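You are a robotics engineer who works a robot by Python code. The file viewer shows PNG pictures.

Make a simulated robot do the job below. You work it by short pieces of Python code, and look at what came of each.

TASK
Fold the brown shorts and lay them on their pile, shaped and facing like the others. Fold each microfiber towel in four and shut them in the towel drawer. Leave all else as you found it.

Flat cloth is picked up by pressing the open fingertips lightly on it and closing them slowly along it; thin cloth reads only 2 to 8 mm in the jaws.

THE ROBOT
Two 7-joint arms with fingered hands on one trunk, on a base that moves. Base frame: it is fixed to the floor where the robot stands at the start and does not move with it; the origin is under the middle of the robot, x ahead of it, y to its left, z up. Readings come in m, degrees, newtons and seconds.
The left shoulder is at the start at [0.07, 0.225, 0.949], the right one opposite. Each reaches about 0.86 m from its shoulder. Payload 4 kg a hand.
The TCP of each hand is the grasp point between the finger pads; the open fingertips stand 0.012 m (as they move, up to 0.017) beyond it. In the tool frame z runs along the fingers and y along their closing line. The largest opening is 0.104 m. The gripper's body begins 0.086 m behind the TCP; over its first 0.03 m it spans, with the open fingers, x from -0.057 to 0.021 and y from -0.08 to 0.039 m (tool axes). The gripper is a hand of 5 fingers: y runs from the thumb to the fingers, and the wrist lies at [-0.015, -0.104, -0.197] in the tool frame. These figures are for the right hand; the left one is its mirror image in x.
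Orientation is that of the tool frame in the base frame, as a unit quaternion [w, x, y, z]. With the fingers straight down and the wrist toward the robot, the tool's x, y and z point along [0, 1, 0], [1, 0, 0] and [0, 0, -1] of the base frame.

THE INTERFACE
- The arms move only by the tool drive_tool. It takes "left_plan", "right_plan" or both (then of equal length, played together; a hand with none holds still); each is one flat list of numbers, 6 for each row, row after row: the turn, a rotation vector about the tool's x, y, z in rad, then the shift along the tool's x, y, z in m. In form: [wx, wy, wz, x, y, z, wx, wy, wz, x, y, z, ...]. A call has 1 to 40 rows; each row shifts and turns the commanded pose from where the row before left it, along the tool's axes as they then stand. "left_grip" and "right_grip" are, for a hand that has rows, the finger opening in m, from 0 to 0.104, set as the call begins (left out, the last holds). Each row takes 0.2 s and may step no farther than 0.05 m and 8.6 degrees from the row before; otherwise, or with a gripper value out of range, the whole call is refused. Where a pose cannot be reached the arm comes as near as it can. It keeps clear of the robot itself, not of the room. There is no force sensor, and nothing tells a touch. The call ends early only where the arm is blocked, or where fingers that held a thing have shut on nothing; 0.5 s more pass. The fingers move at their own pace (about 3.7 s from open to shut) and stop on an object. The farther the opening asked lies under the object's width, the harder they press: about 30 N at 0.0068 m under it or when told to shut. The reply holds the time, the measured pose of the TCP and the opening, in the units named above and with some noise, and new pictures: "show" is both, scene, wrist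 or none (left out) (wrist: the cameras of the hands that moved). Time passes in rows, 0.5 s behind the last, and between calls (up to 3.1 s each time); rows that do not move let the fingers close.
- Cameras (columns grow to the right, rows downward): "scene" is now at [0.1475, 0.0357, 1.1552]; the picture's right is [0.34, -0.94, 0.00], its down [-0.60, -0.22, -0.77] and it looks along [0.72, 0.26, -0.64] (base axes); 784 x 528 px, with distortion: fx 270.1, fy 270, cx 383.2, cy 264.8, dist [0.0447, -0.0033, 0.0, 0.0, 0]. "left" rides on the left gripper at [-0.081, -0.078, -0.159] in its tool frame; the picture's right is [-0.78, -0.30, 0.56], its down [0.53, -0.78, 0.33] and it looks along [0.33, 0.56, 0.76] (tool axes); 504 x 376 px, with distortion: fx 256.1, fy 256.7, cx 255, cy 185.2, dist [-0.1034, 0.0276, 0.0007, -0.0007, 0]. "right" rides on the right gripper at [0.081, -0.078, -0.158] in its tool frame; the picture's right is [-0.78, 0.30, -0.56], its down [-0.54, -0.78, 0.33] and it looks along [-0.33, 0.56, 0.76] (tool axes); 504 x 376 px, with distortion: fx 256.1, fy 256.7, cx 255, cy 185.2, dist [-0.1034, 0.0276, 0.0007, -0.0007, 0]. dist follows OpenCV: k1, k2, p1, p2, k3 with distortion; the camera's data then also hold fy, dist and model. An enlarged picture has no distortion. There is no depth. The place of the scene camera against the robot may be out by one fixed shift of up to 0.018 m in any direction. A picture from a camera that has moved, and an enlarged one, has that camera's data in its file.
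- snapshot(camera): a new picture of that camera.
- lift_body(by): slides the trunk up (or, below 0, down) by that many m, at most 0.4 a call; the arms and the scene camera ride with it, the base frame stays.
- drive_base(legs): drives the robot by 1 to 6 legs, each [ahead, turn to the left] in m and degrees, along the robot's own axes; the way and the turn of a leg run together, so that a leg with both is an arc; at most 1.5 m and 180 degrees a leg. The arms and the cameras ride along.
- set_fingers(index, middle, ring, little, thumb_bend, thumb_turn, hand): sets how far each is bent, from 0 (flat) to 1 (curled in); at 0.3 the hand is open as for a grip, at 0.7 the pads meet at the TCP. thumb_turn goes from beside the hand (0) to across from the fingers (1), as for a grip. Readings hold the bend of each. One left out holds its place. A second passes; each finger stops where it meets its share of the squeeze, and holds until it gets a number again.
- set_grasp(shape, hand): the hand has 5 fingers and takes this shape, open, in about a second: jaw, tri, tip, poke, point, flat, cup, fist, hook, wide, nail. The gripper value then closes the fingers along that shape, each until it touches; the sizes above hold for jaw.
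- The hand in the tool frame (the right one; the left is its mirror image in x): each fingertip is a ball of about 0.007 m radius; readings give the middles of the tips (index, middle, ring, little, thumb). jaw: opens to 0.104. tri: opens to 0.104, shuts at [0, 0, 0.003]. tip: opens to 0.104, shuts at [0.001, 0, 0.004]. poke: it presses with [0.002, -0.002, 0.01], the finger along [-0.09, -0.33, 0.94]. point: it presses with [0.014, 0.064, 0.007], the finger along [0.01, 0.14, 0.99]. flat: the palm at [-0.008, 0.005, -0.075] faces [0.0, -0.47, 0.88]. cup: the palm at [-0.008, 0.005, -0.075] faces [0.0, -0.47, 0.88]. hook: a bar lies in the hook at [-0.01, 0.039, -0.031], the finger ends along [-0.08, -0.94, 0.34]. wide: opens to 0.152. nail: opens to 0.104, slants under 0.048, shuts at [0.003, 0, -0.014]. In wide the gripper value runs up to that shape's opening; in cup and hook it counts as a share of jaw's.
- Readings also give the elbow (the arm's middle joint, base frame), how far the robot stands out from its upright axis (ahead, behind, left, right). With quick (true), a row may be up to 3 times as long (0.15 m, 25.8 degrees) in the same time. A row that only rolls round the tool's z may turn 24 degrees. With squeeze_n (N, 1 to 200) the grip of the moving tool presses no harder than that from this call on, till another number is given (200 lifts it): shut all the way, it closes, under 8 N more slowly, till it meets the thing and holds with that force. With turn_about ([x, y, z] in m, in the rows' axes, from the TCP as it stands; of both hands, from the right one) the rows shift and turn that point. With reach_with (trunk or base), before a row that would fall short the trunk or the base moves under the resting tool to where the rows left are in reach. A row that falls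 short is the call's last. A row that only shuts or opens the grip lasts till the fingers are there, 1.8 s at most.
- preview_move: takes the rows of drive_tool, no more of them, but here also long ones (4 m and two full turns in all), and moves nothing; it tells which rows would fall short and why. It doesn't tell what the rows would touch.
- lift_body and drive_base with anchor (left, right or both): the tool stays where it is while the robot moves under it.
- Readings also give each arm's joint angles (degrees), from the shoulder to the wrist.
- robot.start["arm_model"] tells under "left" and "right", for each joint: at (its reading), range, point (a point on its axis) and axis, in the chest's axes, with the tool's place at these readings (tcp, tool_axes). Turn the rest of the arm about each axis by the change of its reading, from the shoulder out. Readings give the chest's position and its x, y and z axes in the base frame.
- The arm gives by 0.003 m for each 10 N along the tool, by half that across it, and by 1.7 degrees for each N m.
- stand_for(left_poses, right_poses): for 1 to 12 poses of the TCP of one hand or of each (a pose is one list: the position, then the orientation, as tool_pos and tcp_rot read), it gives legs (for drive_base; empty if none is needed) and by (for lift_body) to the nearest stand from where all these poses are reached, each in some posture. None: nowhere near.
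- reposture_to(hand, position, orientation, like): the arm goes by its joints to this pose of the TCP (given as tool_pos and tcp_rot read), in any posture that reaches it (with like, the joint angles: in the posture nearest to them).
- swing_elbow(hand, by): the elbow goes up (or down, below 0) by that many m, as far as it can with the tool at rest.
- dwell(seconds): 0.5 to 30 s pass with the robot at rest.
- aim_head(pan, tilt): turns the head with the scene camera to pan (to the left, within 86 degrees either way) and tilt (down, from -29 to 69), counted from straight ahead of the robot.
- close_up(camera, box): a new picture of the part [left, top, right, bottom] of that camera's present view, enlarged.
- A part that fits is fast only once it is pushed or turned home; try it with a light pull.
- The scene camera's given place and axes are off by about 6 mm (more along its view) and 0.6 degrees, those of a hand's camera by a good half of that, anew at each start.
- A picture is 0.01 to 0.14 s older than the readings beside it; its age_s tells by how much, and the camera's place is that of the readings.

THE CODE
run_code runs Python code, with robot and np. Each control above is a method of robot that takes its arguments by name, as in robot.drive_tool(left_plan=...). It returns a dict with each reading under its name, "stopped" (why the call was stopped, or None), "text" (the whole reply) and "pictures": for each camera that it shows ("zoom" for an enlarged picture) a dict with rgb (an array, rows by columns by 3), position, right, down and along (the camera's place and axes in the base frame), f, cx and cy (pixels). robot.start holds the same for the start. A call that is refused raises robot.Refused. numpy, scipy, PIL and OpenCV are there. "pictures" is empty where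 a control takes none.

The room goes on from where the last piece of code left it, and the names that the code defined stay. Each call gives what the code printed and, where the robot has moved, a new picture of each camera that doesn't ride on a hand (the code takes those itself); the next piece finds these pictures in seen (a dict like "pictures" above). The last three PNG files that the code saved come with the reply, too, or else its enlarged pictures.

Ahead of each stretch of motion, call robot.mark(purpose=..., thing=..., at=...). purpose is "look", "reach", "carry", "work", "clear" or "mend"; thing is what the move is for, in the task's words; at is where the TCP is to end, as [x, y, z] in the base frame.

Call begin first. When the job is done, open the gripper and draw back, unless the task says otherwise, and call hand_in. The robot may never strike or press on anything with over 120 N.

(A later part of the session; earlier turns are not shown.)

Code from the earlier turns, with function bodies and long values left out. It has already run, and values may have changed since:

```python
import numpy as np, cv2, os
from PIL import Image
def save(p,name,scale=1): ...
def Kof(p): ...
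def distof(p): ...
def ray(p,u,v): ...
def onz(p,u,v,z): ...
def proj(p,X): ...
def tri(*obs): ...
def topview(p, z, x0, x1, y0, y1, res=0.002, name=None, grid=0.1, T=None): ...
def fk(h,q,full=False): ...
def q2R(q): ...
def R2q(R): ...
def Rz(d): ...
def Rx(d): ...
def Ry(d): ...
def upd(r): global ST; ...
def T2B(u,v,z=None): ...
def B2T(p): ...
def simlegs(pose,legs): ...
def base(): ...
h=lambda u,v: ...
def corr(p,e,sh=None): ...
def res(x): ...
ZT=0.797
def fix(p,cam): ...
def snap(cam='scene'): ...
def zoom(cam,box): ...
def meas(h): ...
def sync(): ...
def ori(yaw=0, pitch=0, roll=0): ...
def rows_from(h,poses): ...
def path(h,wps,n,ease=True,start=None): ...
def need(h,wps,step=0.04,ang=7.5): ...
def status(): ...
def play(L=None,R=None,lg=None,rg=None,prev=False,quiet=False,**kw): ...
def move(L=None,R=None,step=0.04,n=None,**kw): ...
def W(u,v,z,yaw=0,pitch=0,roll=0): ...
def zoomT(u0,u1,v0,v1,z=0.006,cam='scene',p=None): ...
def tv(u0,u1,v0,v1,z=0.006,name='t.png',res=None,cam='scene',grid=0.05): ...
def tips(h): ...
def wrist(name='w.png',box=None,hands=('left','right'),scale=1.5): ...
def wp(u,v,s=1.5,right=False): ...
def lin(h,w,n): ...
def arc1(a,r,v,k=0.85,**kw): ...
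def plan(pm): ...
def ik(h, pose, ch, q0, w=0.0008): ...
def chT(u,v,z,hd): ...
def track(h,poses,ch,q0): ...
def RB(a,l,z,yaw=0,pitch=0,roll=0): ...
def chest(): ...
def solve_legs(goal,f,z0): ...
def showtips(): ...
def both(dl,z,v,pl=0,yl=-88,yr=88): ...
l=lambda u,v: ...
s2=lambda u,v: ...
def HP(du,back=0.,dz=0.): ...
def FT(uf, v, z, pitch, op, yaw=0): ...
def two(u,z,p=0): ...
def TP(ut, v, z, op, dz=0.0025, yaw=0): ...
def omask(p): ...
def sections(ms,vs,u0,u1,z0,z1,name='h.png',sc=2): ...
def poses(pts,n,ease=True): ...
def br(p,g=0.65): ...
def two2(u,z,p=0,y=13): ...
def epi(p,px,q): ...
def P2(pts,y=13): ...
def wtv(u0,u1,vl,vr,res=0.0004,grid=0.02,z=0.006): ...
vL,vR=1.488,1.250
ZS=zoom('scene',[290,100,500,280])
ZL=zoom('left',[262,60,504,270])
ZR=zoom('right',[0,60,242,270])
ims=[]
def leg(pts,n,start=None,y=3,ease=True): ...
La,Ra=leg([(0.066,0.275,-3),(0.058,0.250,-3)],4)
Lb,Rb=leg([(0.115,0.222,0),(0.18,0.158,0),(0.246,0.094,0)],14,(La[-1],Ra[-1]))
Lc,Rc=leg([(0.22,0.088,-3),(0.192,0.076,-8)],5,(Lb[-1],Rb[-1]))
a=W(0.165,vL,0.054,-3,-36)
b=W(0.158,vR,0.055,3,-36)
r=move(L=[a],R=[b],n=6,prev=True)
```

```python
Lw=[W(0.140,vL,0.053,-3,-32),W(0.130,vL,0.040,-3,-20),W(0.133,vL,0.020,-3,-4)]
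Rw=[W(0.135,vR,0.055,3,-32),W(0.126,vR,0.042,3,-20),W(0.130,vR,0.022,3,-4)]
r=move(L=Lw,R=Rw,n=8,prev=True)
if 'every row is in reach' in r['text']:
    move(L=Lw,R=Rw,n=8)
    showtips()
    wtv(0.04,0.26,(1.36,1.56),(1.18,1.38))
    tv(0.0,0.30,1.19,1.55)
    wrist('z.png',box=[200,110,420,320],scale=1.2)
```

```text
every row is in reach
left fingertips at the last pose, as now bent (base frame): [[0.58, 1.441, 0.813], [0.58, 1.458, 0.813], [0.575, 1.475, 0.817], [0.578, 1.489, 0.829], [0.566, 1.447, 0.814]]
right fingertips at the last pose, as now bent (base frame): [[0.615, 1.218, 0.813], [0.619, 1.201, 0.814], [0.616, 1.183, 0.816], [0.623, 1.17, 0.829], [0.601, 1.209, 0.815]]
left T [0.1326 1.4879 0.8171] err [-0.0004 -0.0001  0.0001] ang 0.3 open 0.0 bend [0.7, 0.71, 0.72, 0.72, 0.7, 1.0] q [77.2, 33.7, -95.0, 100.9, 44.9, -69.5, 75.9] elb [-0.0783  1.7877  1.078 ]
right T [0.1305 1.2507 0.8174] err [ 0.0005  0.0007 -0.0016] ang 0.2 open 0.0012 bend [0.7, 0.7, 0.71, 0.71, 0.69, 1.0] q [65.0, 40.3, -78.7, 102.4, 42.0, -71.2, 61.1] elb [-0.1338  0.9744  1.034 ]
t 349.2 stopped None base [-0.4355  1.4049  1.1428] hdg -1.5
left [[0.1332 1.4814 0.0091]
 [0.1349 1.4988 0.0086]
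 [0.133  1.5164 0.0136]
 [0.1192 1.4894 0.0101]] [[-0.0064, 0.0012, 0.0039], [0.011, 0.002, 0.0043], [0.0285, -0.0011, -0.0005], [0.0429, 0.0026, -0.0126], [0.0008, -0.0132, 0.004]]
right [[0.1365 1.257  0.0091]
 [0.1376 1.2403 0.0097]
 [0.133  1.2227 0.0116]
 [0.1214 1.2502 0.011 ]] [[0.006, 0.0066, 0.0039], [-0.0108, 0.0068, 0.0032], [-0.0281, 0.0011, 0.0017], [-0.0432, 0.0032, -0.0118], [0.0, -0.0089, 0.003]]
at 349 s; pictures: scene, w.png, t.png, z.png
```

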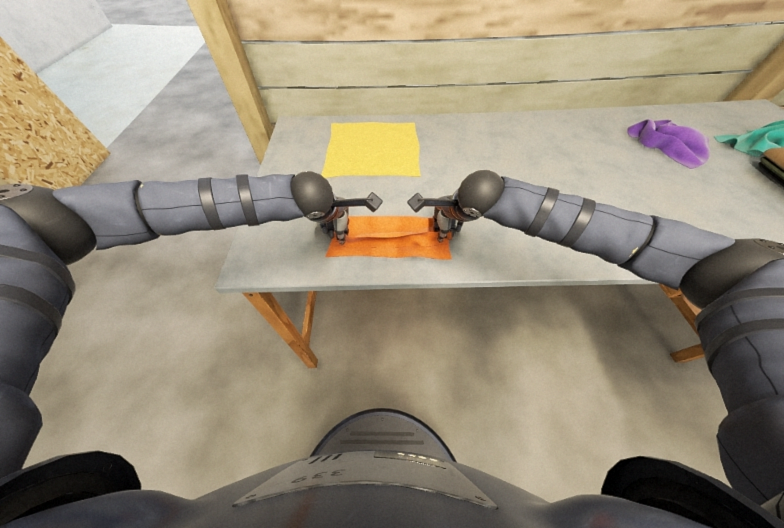

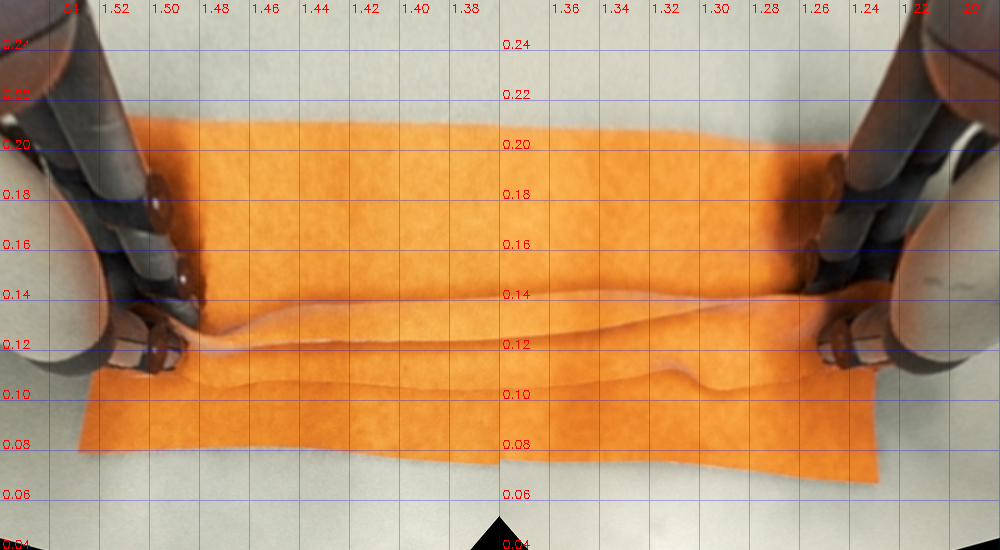

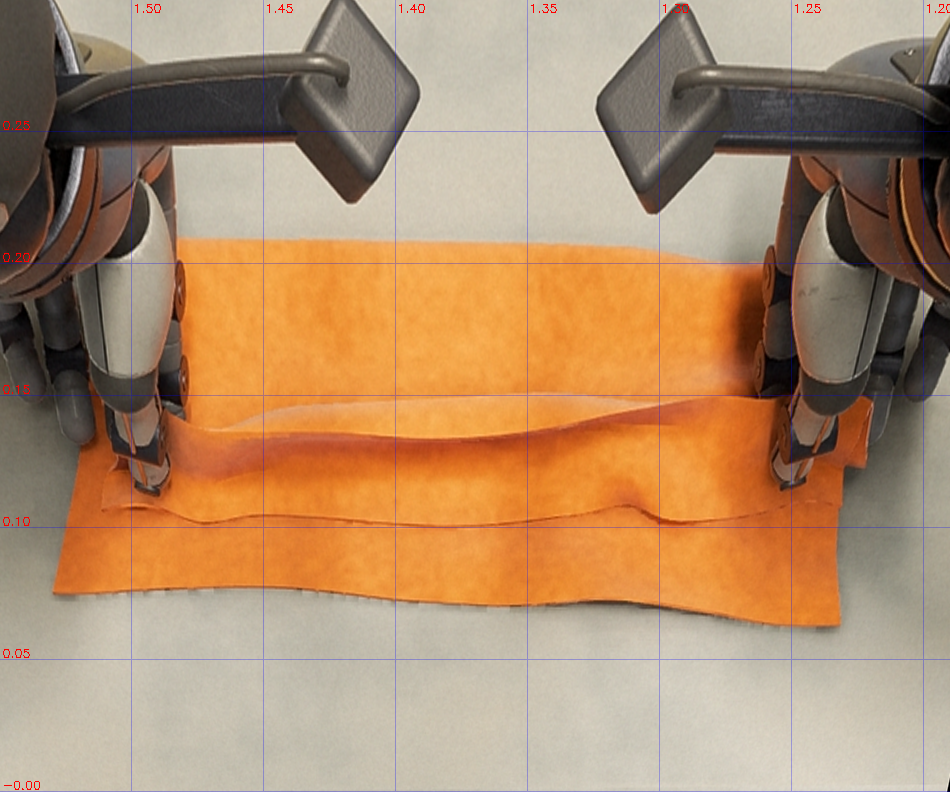

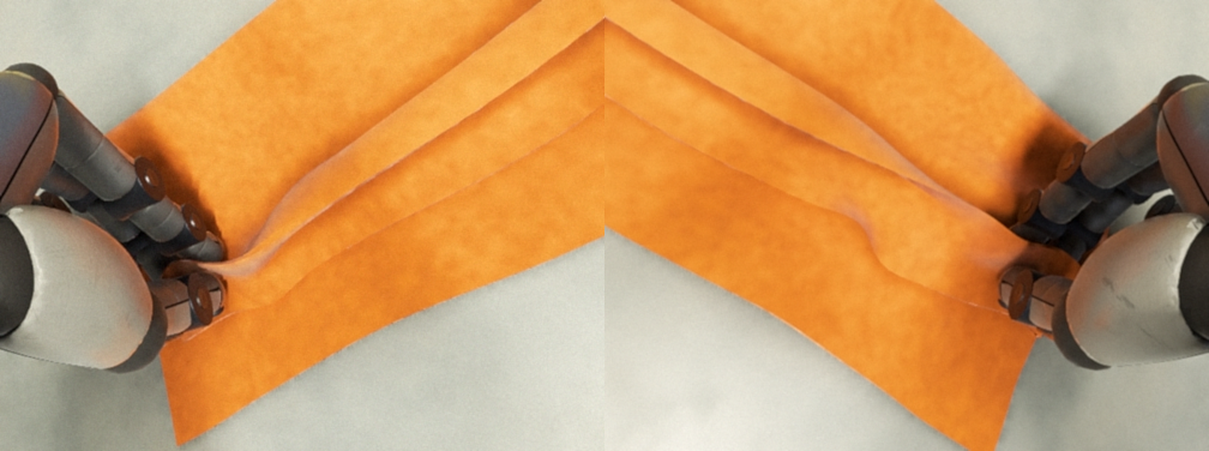

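```python
a0=W(0.133,vL,0.0170,-3,-1);b0=W(0.130,vR,0.0183,3,-1)
play(L=[a0],R=[b0],quiet=True)
a=W(0.109,vL+0.001,0.0170,-3,-0.3);b=W(0.107,vR-0.001,0.0183,3,-0.3)
play(L=lin('left',a,7)+[a],R=lin('right',b,8),lg=0.040,rg=0.046)
showtips()
wtv(0.04,0.26,(1.36,1.56),(1.18,1.38))
tv(0.0,0.30,1.19,1.55)
wrist('z.png',box=[200,110,420,320],scale=1.2);
```

```text
left T [0.1093 1.4899 0.8145] err [0.0003 0.0009 0.0005] ang 0.2 open 0.0387 bend [0.54, 0.55, 0.55, 0.55, 0.56, 1.0] q [76.6, 36.0, -97.1, 108.3, 37.9, -71.3, 82.5] elb [-0.0856  1.7999  1.075 ]
right T [0.1068 1.2485 0.8143] err [-0.0002 -0.0005 -0.001 ] ang 0.3 open 0.0456 bend [0.52, 0.53, 0.52, 0.52, 0.53, 1.0] q [62.2, 43.5, -79.1, 109.9, 35.3, -71.9, 66.1] elb [-0.15    0.9605  1.0269]
t 352.0 stopped None base [-0.4356  1.4047  1.1418] hdg -1.5
left [[0.136  1.4818 0.006 ]
 [0.1362 1.4991 0.0062]
 [0.1388 1.5156 0.0103]
 [0.0813 1.4916 0.0068]] [[-0.0067, 0.0271, 0.0043], [0.0106, 0.0265, 0.0041], [0.0272, 0.0282, 0.0], [0.0414, 0.0295, -0.0116], [0.0003, -0.028, 0.0039]]
right [[0.1364 1.2555 0.0056]
 [0.1374 1.2392 0.006 ]
 [0.1393 1.2223 0.0108]
 [0.0761 1.2468 0.007 ]] [[0.0054, 0.0299, 0.0045], [-0.0109, 0.0301, 0.0042], [-0.0279, 0.0311, -0.0006], [-0.0419, 0.0317, -0.0119], [-0.0001, -0.0308, 0.0035]]
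at 352 s; pictures: scene, w.png, t.png, z.png
```

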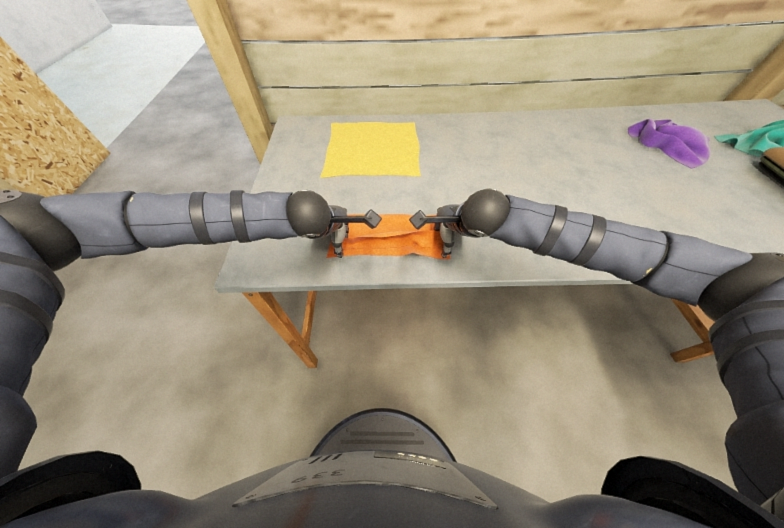

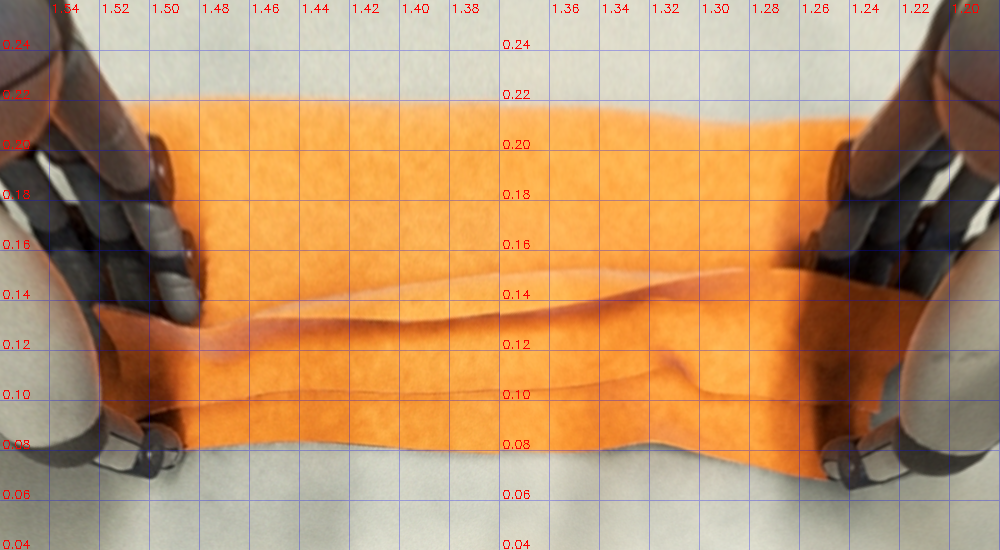

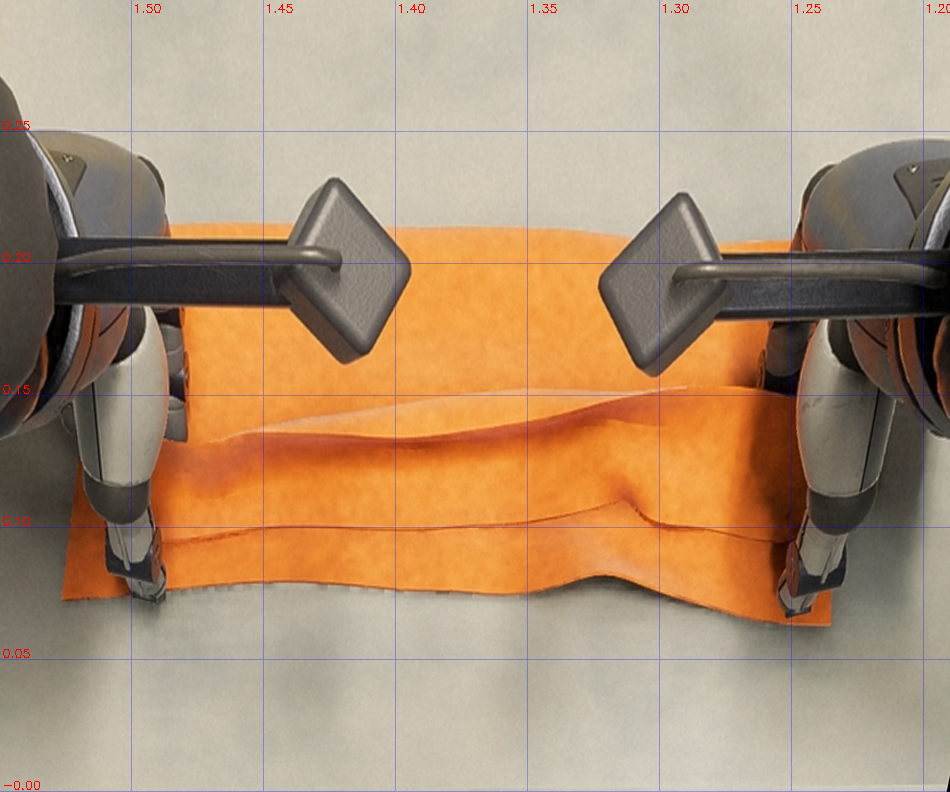

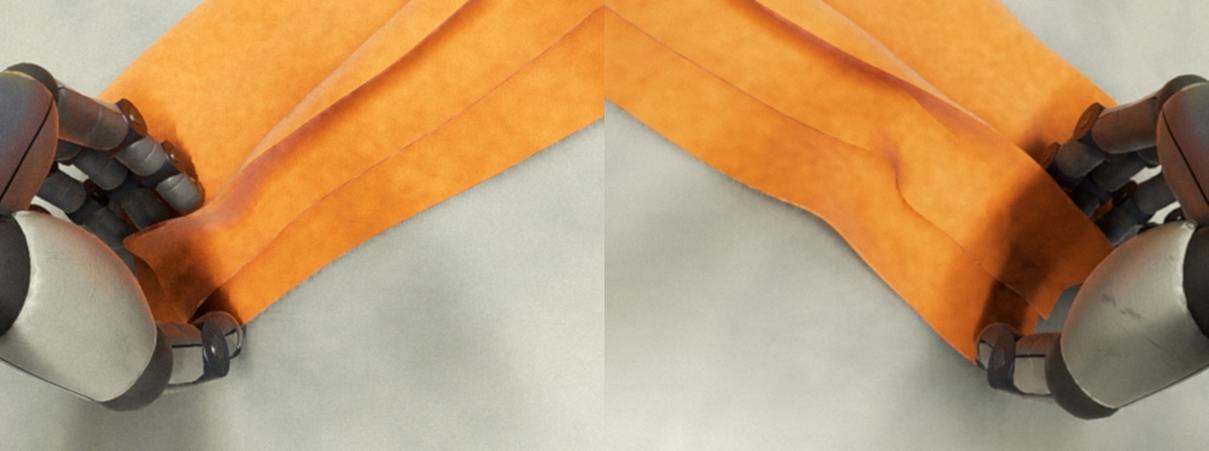

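```python
a0=W(0.111,vL+0.001,0.031,-3,-3);b0=W(0.109,vR,0.034,3,-3)
a1=W(0.131,vL-0.004,0.030,-3,-3);b1=W(0.133,vR+0.004,0.033,3,-3)
a2=W(0.131,vL-0.004,0.0165,-3,0);b2=W(0.133,vR+0.004,0.0178,3,0)
play(L=lin('left',a0,2),R=lin('right',b0,2),quiet=True)
play(L=lin('left',a1,4)+path('left',[a2],3,False,a1),R=lin('right',b1,4)+path('right',[b2],3,False,b1),lg=0.016,rg=0.016,quiet=True)
showtips()
wrist('z.png',box=[200,110,420,320],scale=1.2)
a=W(0.109,vL-0.004,0.0165,-3,0.3);b=W(0.108,vR+0.004,0.0178,3,0.3)
play(L=lin('left',a,7)+[a],R=lin('right',b,8),lg=0.060,rg=0.066)
showtips()
wtv(0.04,0.26,(1.36,1.56),(1.18,1.38))
tv(0.0,0.30,1.19,1.55);
```

```text
left [[0.1463 1.4783 0.006 ]
 [0.1468 1.4946 0.0055]
 [0.1494 1.5119 0.0101]
 [0.1152 1.4856 0.0066]] [[-0.0056, 0.0153, 0.0039], [0.0107, 0.0149, 0.0044], [0.0281, 0.0166, -0.0002], [0.0417, 0.0182, -0.0121], [0.0001, -0.0162, 0.0033]]
right [[0.1483 1.2604 0.0062]
 [0.1485 1.2441 0.0063]
 [0.1515 1.2274 0.0092]
 [0.1174 1.253  0.0067]] [[0.0056, 0.0152, 0.0038], [-0.0107, 0.0146, 0.0036], [-0.0275, 0.0167, 0.0006], [-0.0432, 0.0179, -0.0121], [-0.0002, -0.016, 0.0032]]
left T [0.1096 1.4843 0.8139] err [0.0006 0.0003 0.0004] ang 0.4 open 0.0298 bend [0.59, 0.59, 0.63, 0.63, 0.58, 1.0] q [76.0, 35.1, -96.9, 108.1, 36.8, -71.9, 83.2] elb [-0.0842  1.7957  1.072 ]
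right T [0.1082 1.2544 0.8136] err [ 0.0002  0.0004 -0.0012] ang 0.2 open 0.0285 bend [0.65, 0.6, 0.65, 0.65, 0.57, 1.0] q [62.0, 42.8, -79.3, 109.7, 34.3, -71.6, 67.0] elb [-0.1486  0.9633  1.026 ]
t 357.1 stopped None base [-0.4355  1.4047  1.1425] hdg -1.5
left [[0.1305 1.4779 0.0059]
 [0.1302 1.4951 0.0061]
 [0.1281 1.5122 0.0097]
 [0.0855 1.4854 0.0068]] [[-0.0053, 0.0212, 0.004], [0.0118, 0.0201, 0.0038], [0.0288, 0.0172, 0.0002], [0.0427, 0.0188, -0.0114], [0.0, -0.0241, 0.0031]]
right [[0.1228 1.2605 0.0062]
 [0.1294 1.2435 0.0055]
 [0.1239 1.2276 0.0085]
 [0.0856 1.2537 0.0074]] [[0.0053, 0.0149, 0.0035], [-0.012, 0.0206, 0.0041], [-0.0276, 0.0143, 0.0011], [-0.0429, 0.0159, -0.0115], [0.0005, -0.0226, 0.0021]]
at 357 s; pictures: scene, z.png, w.png, t.png
```

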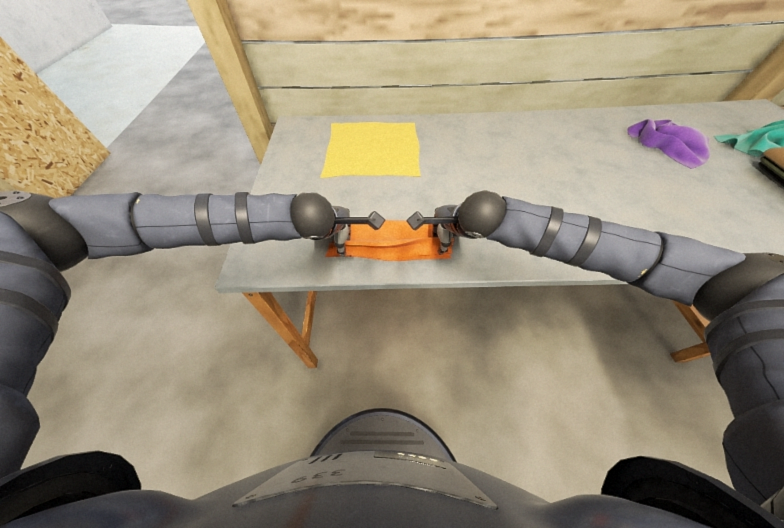

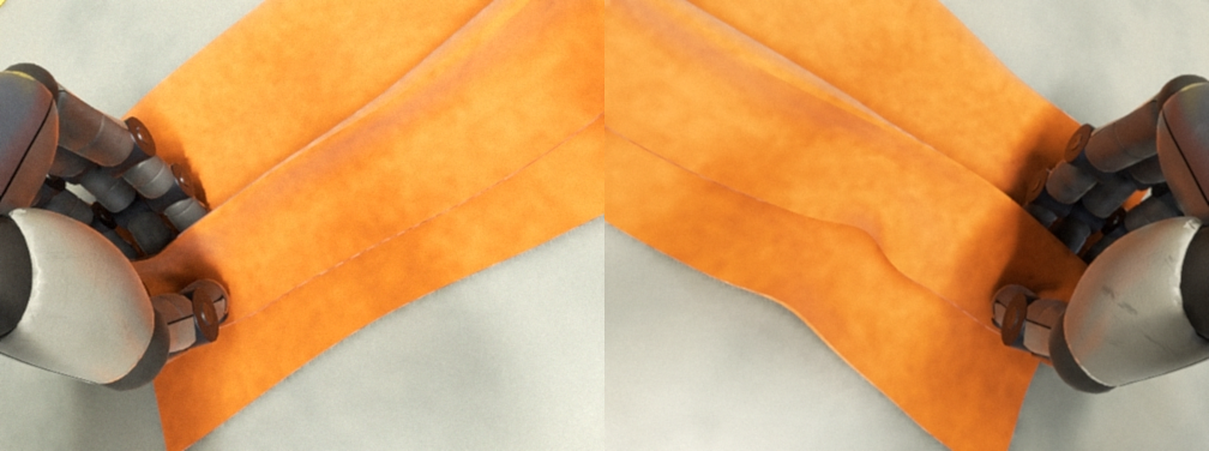

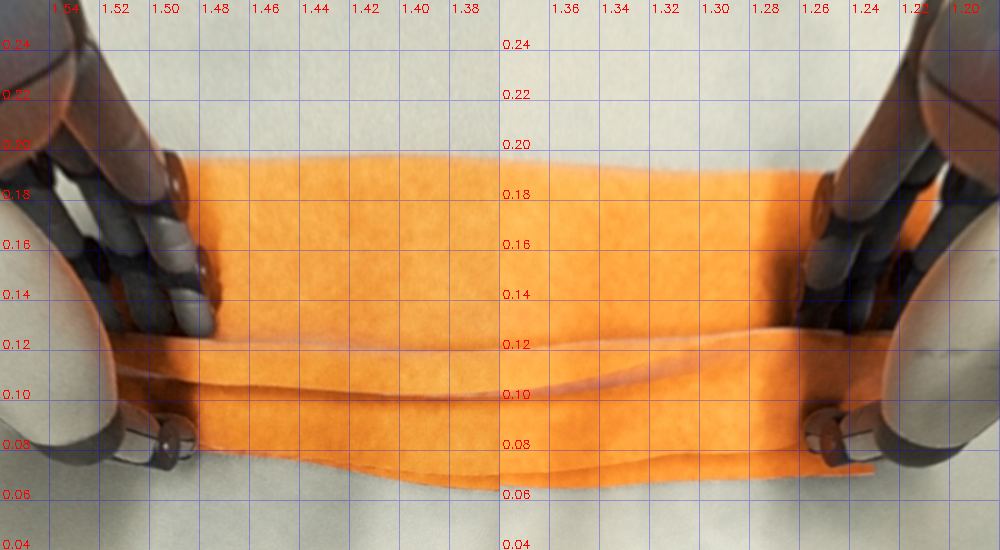

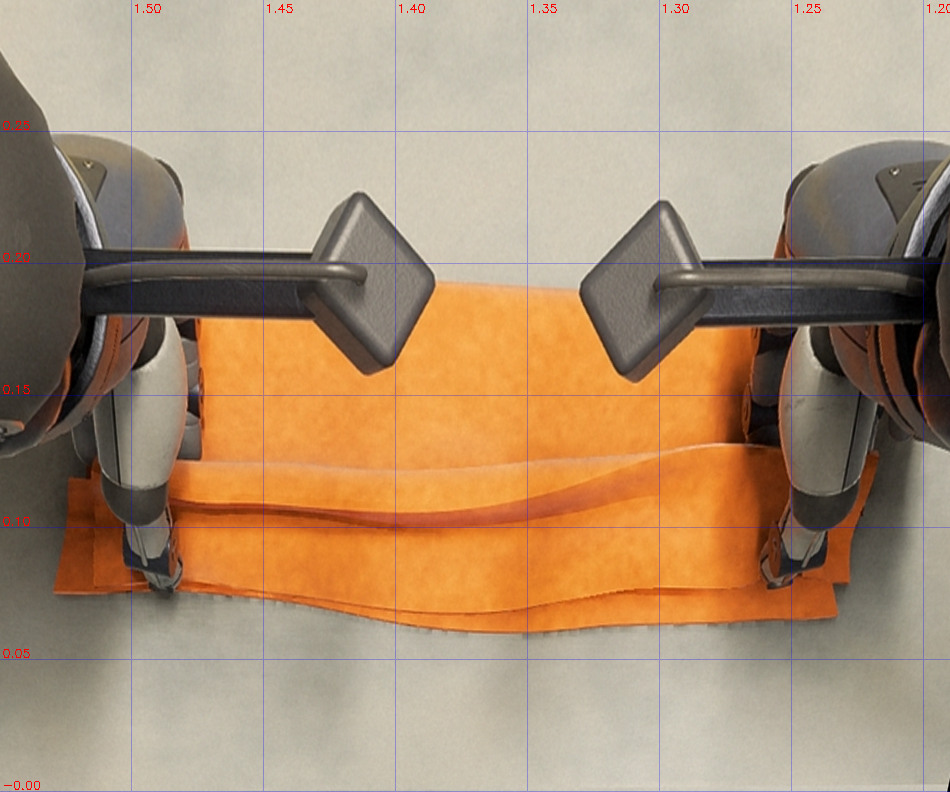

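```python
r=upd(robot.set_fingers(index=0.37,middle=0.37,ring=0.37,little=0.37,hand='left'))
r=upd(robot.set_fingers(index=0.39,middle=0.39,ring=0.39,little=0.39,hand='right'))
status();showtips()
wtv(0.04,0.26,(1.36,1.56),(1.18,1.38))
tv(0.0,0.30,1.19,1.55);
```

```text
left T [0.1094 1.4843 0.8141] err [0.0004 0.0003 0.0006] ang 0.2 open 0.0586 bend [0.37, 0.37, 0.37, 0.38, 0.5, 1.0] q [76.0, 35.1, -96.9, 108.2, 36.7, -71.9, 83.2] elb [-0.0842  1.7957  1.072 ]
right T [0.1079 1.2545 0.8138] err [-0.0001  0.0005 -0.001 ] ang 0.2 open 0.0546 bend [0.39, 0.4, 0.39, 0.42, 0.51, 1.0] q [62.0, 42.8, -79.3, 109.8, 34.3, -71.6, 67.0] elb [-0.1486  0.9633  1.026 ]
t 359.7 stopped None base [-0.4358  1.4047  1.1424] hdg -1.5
left [[0.1589 1.4756 0.0063]
 [0.159  1.4928 0.0058]
 [0.1609 1.5099 0.0101]
 [0.0861 1.4856 0.0068]] [[-0.0061, 0.0499, 0.0039], [0.011, 0.0491, 0.0044], [0.0282, 0.0501, 0.0001], [0.0431, 0.0489, -0.015], [0.0001, -0.0233, 0.0032]]
right [[0.1553 1.2629 0.0061]
 [0.1552 1.2457 0.0056]
 [0.156  1.2292 0.0097]
 [0.0857 1.2542 0.0066]] [[0.0058, 0.0478, 0.0039], [-0.0114, 0.0467, 0.0043], [-0.0279, 0.0467, 0.0002], [-0.0427, 0.0449, -0.0132], [0.0008, -0.0222, 0.0031]]
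at 360 s; pictures: scene, w.png, t.png
```

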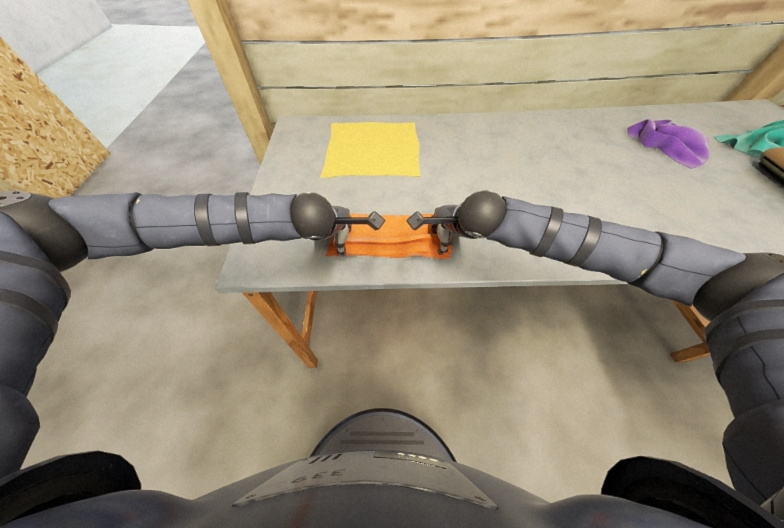

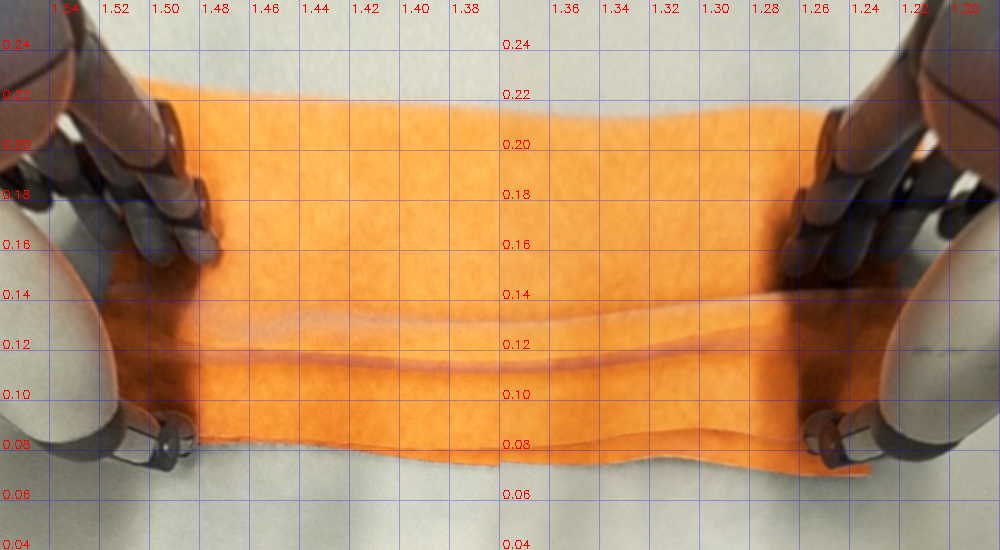

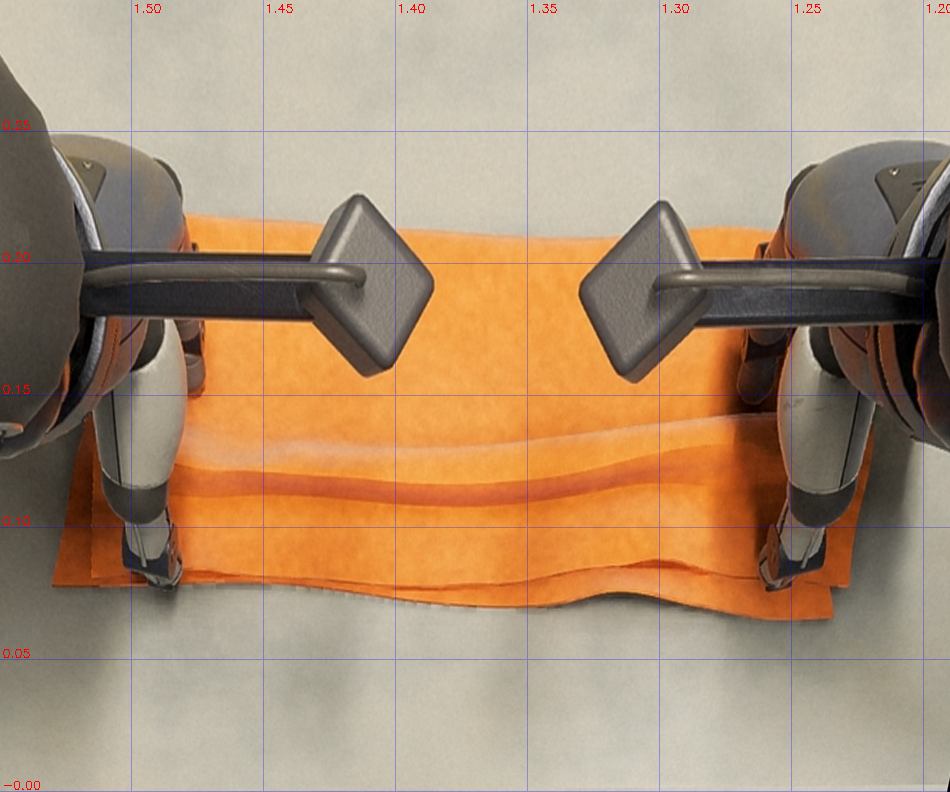

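```python
tv(0.33,0.73,1.22,1.62,grid=0.02);
```

```text
at 360 s; pictures: t.png
```

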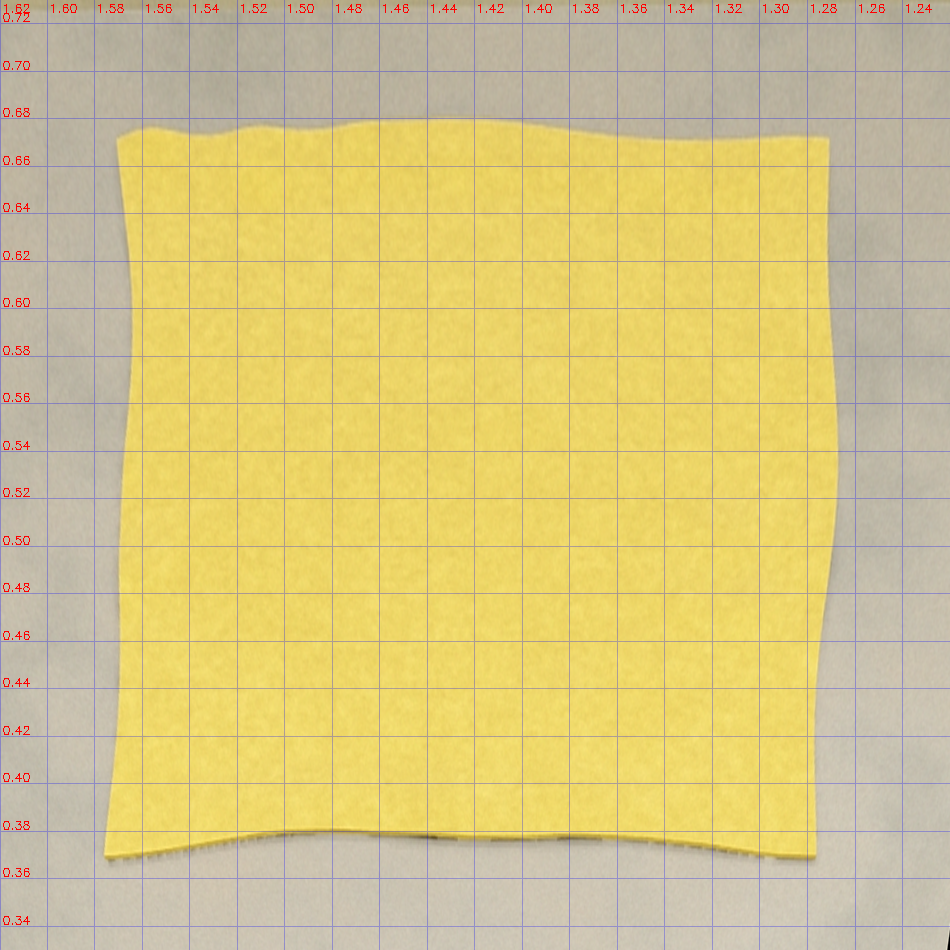

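```python
robot.mark(purpose='clear',thing='orange microfiber towel',at=[float(x) for x in W(0.109,1.254,0.05)[0]])
play(L=lin('left',W(0.110,1.485,0.05,-3,0),2),R=lin('right',W(0.109,1.254,0.051,3,0),2),quiet=True)
Lw=[W(0.16,1.50,0.075,-2,0),W(0.297,1.546,0.052,0,-0.5)];Rw=[W(0.16,1.264,0.075,2,0),W(0.297,1.304,0.052,0,-0.5)]
r=move(L=Lw,R=Rw,n=9,prev=True)
if 'every row is in reach' in r['text']:
    robot.mark(purpose='reach',thing='yellow microfiber towel',at=[float(x) for x in W(0.525,1.298,0.014)[0]])
    move(L=Lw,R=Rw,n=9,lg=0.068,rg=0.068,quiet=True)
    r=upd(robot.drive_base(legs=[[0.228,0]]));sync();status();showtips()
    wtv(0.40,0.72,(1.42,1.62),(1.22,1.42))
    tv(0.02,0.72,1.15,1.65)
```

```text
every row is in reach
left fingertips at the last pose, as now bent (base frame): [[0.784, 1.529, 0.844], [0.781, 1.546, 0.844], [0.779, 1.563, 0.848], [0.777, 1.578, 0.863], [0.711, 1.524, 0.846]]
right fingertips at the last pose, as now bent (base frame): [[0.814, 1.301, 0.843], [0.815, 1.284, 0.843], [0.819, 1.267, 0.847], [0.821, 1.254, 0.862], [0.746, 1.285, 0.845]]
left T [0.5221 1.5469 0.8489] err [0. 0. 0.] ang 0.0 open 0.0682 bend [0.43, 0.44, 0.44, 0.45, 0.44, 0.99] q [80.2, 24.8, -90.2, 62.5, 56.7, -55.7, 49.9] elb [0.1693 1.7389 1.091 ]
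right T [0.5228 1.3047 0.8479] err [0. 0. 0.] ang 0.0 open 0.067 bend [0.44, 0.44, 0.44, 0.44, 0.44, 0.99] q [73.2, 13.9, -74.9, 55.8, 45.9, -61.8, 44.6] elb [0.1673 1.1078 1.055 ]
t 365.2 stopped None base [-0.2106  1.4002  1.1436] hdg -1.2
left [[0.5638 1.5404 0.04  ]
 [0.563  1.5583 0.0409]
 [0.5644 1.5754 0.0441]
 [0.4802 1.5456 0.0427]] [[-0.0069, 0.0417, 0.0045], [0.011, 0.041, 0.0037], [0.0281, 0.0426, 0.0005], [0.0417, 0.0428, -0.0117], [-0.0008, -0.0419, 0.0026]]
right [[0.5637 1.3106 0.0401]
 [0.5648 1.2939 0.0393]
 [0.5644 1.2769 0.0435]
 [0.481  1.3036 0.0414]] [[0.0055, 0.041, 0.0034], [-0.0112, 0.042, 0.0041], [-0.0282, 0.0413, -0.0002], [-0.0426, 0.0428, -0.0133], [-0.0007, -0.0418, 0.003]]
at 365 s; pictures: scene, w.png, t.png
```

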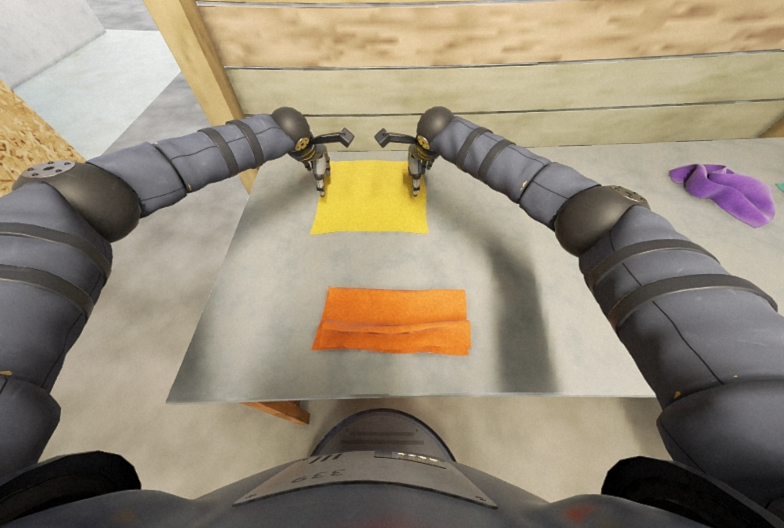

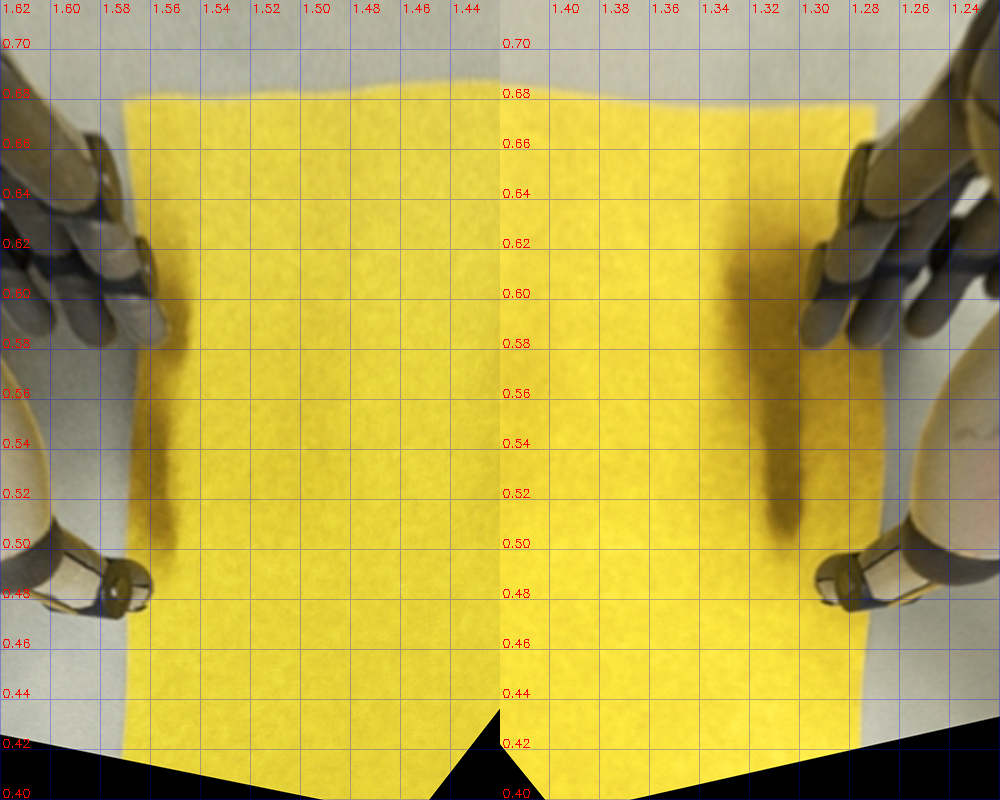

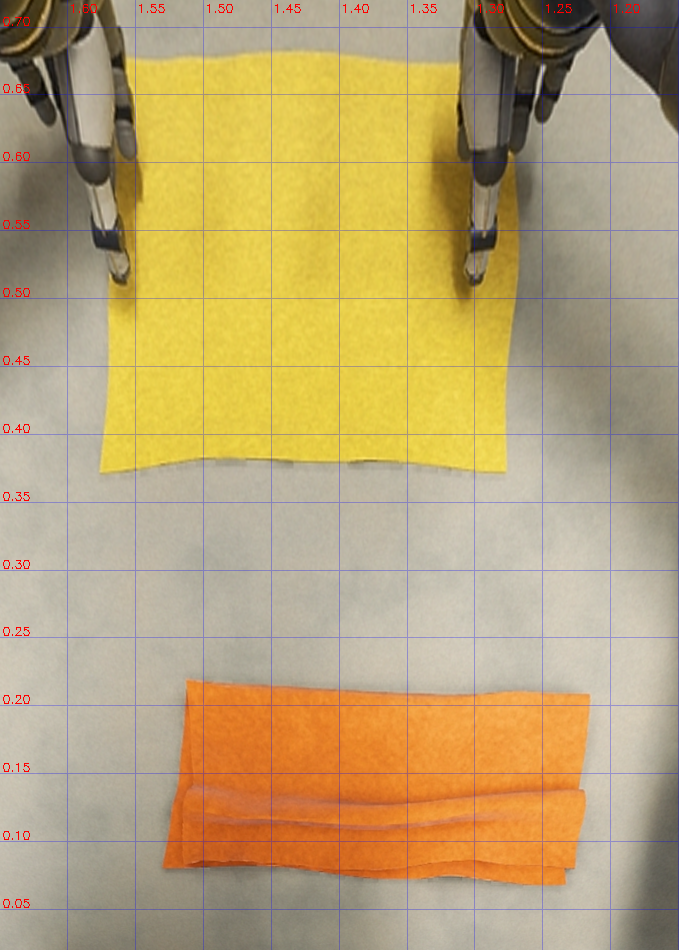

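```python
vL,vR=1.540,1.298
a=W(0.5275,vL,0.0138,0,-0.5);b=W(0.524,vR,0.0138,0,-0.5)
r=move(L=[a],R=[b],n=4,prev=True)
if 'every row is in reach' in r['text']:
    move(L=[a],R=[b],n=4);showtips()
    play(L=[a]*3,R=[b]*3,lg=0.042,rg=0.042);showtips()
    wtv(0.40,0.72,(1.42,1.62),(1.22,1.42))
    tv(0.33,0.73,1.22,1.62,grid=0.02)
    wrist('z.png',box=[200,110,420,320],scale=1.2)
```

```text
every row is in reach
left fingertips at the last pose, as now bent (base frame): [[1.004, 1.554, 0.806], [1.001, 1.571, 0.806], [1.0, 1.588, 0.81], [0.998, 1.602, 0.822], [0.921, 1.548, 0.808]]
right fingertips at the last pose, as now bent (base frame): [[1.033, 1.326, 0.806], [1.035, 1.309, 0.806], [1.039, 1.293, 0.81], [1.042, 1.279, 0.823], [0.952, 1.308, 0.808]]
left T [0.528  1.5404 0.813 ] err [0.0005 0.0004 0.0022] ang 0.3 open 0.0679 bend [0.43, 0.44, 0.44, 0.45, 0.44, 0.99] q [76.7, 21.7, -90.2, 57.1, 54.9, -51.6, 49.1] elb [0.171  1.7225 1.072 ]
right T [0.5241 1.2989 0.813 ] err [0.0001 0.0009 0.0022] ang 0.4 open 0.067 bend [0.44, 0.44, 0.44, 0.44, 0.44, 0.99] q [70.1, 13.3, -75.2, 52.9, 43.7, -57.7, 44.9] elb [0.1629 1.1124 1.038 ]
t 366.5 stopped None base [-0.2112  1.4002  1.1438] hdg -1.2
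left [[0.5696 1.5335 0.0044]
 [0.5677 1.5515 0.0047]
 [0.5705 1.5685 0.0084]
 [0.486  1.5395 0.0065]] [[-0.0069, 0.0417, 0.0045], [0.0111, 0.0398, 0.0042], [0.0281, 0.0426, 0.0005], [0.0417, 0.0428, -0.0117], [-0.0008, -0.0419, 0.0026]]
right [[0.565  1.3046 0.0055]
 [0.5661 1.2879 0.0047]
 [0.5655 1.2709 0.0089]
 [0.4823 1.2981 0.0062]] [[0.0055, 0.041, 0.0034], [-0.0112, 0.042, 0.0041], [-0.0282, 0.0413, -0.0002], [-0.0426, 0.0428, -0.0133], [-0.0007, -0.0418, 0.003]]
left T [0.5277 1.5392 0.8131] err [ 0.0002 -0.0008  0.0023] ang 0.2 open 0.0431 bend [0.52, 0.54, 0.54, 0.54, 0.54, 1.0] q [76.8, 21.6, -90.2, 57.1, 55.0, -51.8, 49.1] elb [0.1708 1.7215 1.072 ]
right T [0.5237 1.2985 0.8122] err [-0.0003  0.0005  0.0014] ang 0.3 open 0.0192 bend [0.67, 0.64, 0.66, 0.66, 0.64, 1.0] q [70.1, 13.3, -75.2, 52.9, 43.9, -57.8, 44.8] elb [0.1629 1.1124 1.038 ]
t 368.2 stopped stopped in row 3 (left hand): the held thing left the tool; the commanded pose is now the measured one base [-0.2109  1.4001  1.1436] hdg -1.2
clock: 368.2
left_tool_pos: [0.9622, 1.5534, 0.8131]
left_tcp_rot: [-0.002, 0.655, 0.756, -0.002]
left_opening: 0.0431
left_shape: jaw
left_bend: [0.52, 0.54, 0.54, 0.54, 0.54, 1.0]
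left_fingertips: [[-0.006, 0.0298, 0.0041], [0.0117, 0.0282, 0.0038], [0.028, 0.0287, 0.0], [0.043, 0.0316, -0.0118], [-0.0004, -0.0286, 0.0029]]
left_joint angles: [76.8, 21.6, -90.2, 57.1, 55.0, -51.8, 49.1]
left_elbow: [0.583, 1.683, 1.072]
right_tool_pos: [0.9926, 1.3146, 0.8122]
right_tcp_rot: [-0.003, 0.653, 0.757, -0.002]
right_opening: 0.0192
right_shape: jaw
right_bend: [0.67, 0.64, 0.66, 0.66, 0.64, 1.0]
right_fingertips: [[0.0058, 0.0123, 0.0041], [-0.0112, 0.0159, 0.0028], [-0.0277, 0.0134, 0.0007], [-0.0424, 0.0144, -0.0128], [0.0018, -0.0118, 0.001]]
right_joint angles: [70.1, 13.3, -75.2, 52.9, 43.9, -57.8, 44.8]
right_elbow: [0.662, 1.079, 1.038]
left joints allow a turn about the tool's z of: [50.0, -60.0]
right joints allow a turn about the tool's z of: [50.0, -50.0]
trunk travel left (down, up): [-0.639, 0.301]
robot x, y, heading: [0.2525, 1.3129, 7.0]
stands out: [0.8, 0.27, 0.4, 0.36]
chest position: [0.251, 1.3104, 1.1436]
chest axes: [[0.992, 0.1263, 0.0007], [-0.1263, 0.992, 0.0], [-0.0007, -0.0001, 1.0]]
head pan, tilt: [-0.1, 55.0]
stopped in row 3 (left hand): the held thing left the tool; the commanded pose is now the measured one
left [[0.5575 1.5332 0.0048]
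 [0.5559 1.5509 0.0051]
 [0.5564 1.5672 0.0089]
 [0.4991 1.5388 0.0064]] [[-0.006, 0.0298, 0.0041], [0.0117, 0.0282, 0.0038], [0.028, 0.0287, 0.0], [0.043, 0.0316, -0.0118], [-0.0004, -0.0286, 0.0029]]
right [[0.536  1.3043 0.004 ]
 [0.5396 1.2874 0.0053]
 [0.5372 1.2708 0.0074]
 [0.5119 1.3002 0.0073]] [[0.0058, 0.0123, 0.0041], [-0.0112, 0.0159, 0.0028], [-0.0277, 0.0134, 0.0007], [-0.0424, 0.0144, -0.0128], [0.0018, -0.0118, 0.001]]
at 369 s; pictures: scene, w.png, t.png, z.png
```

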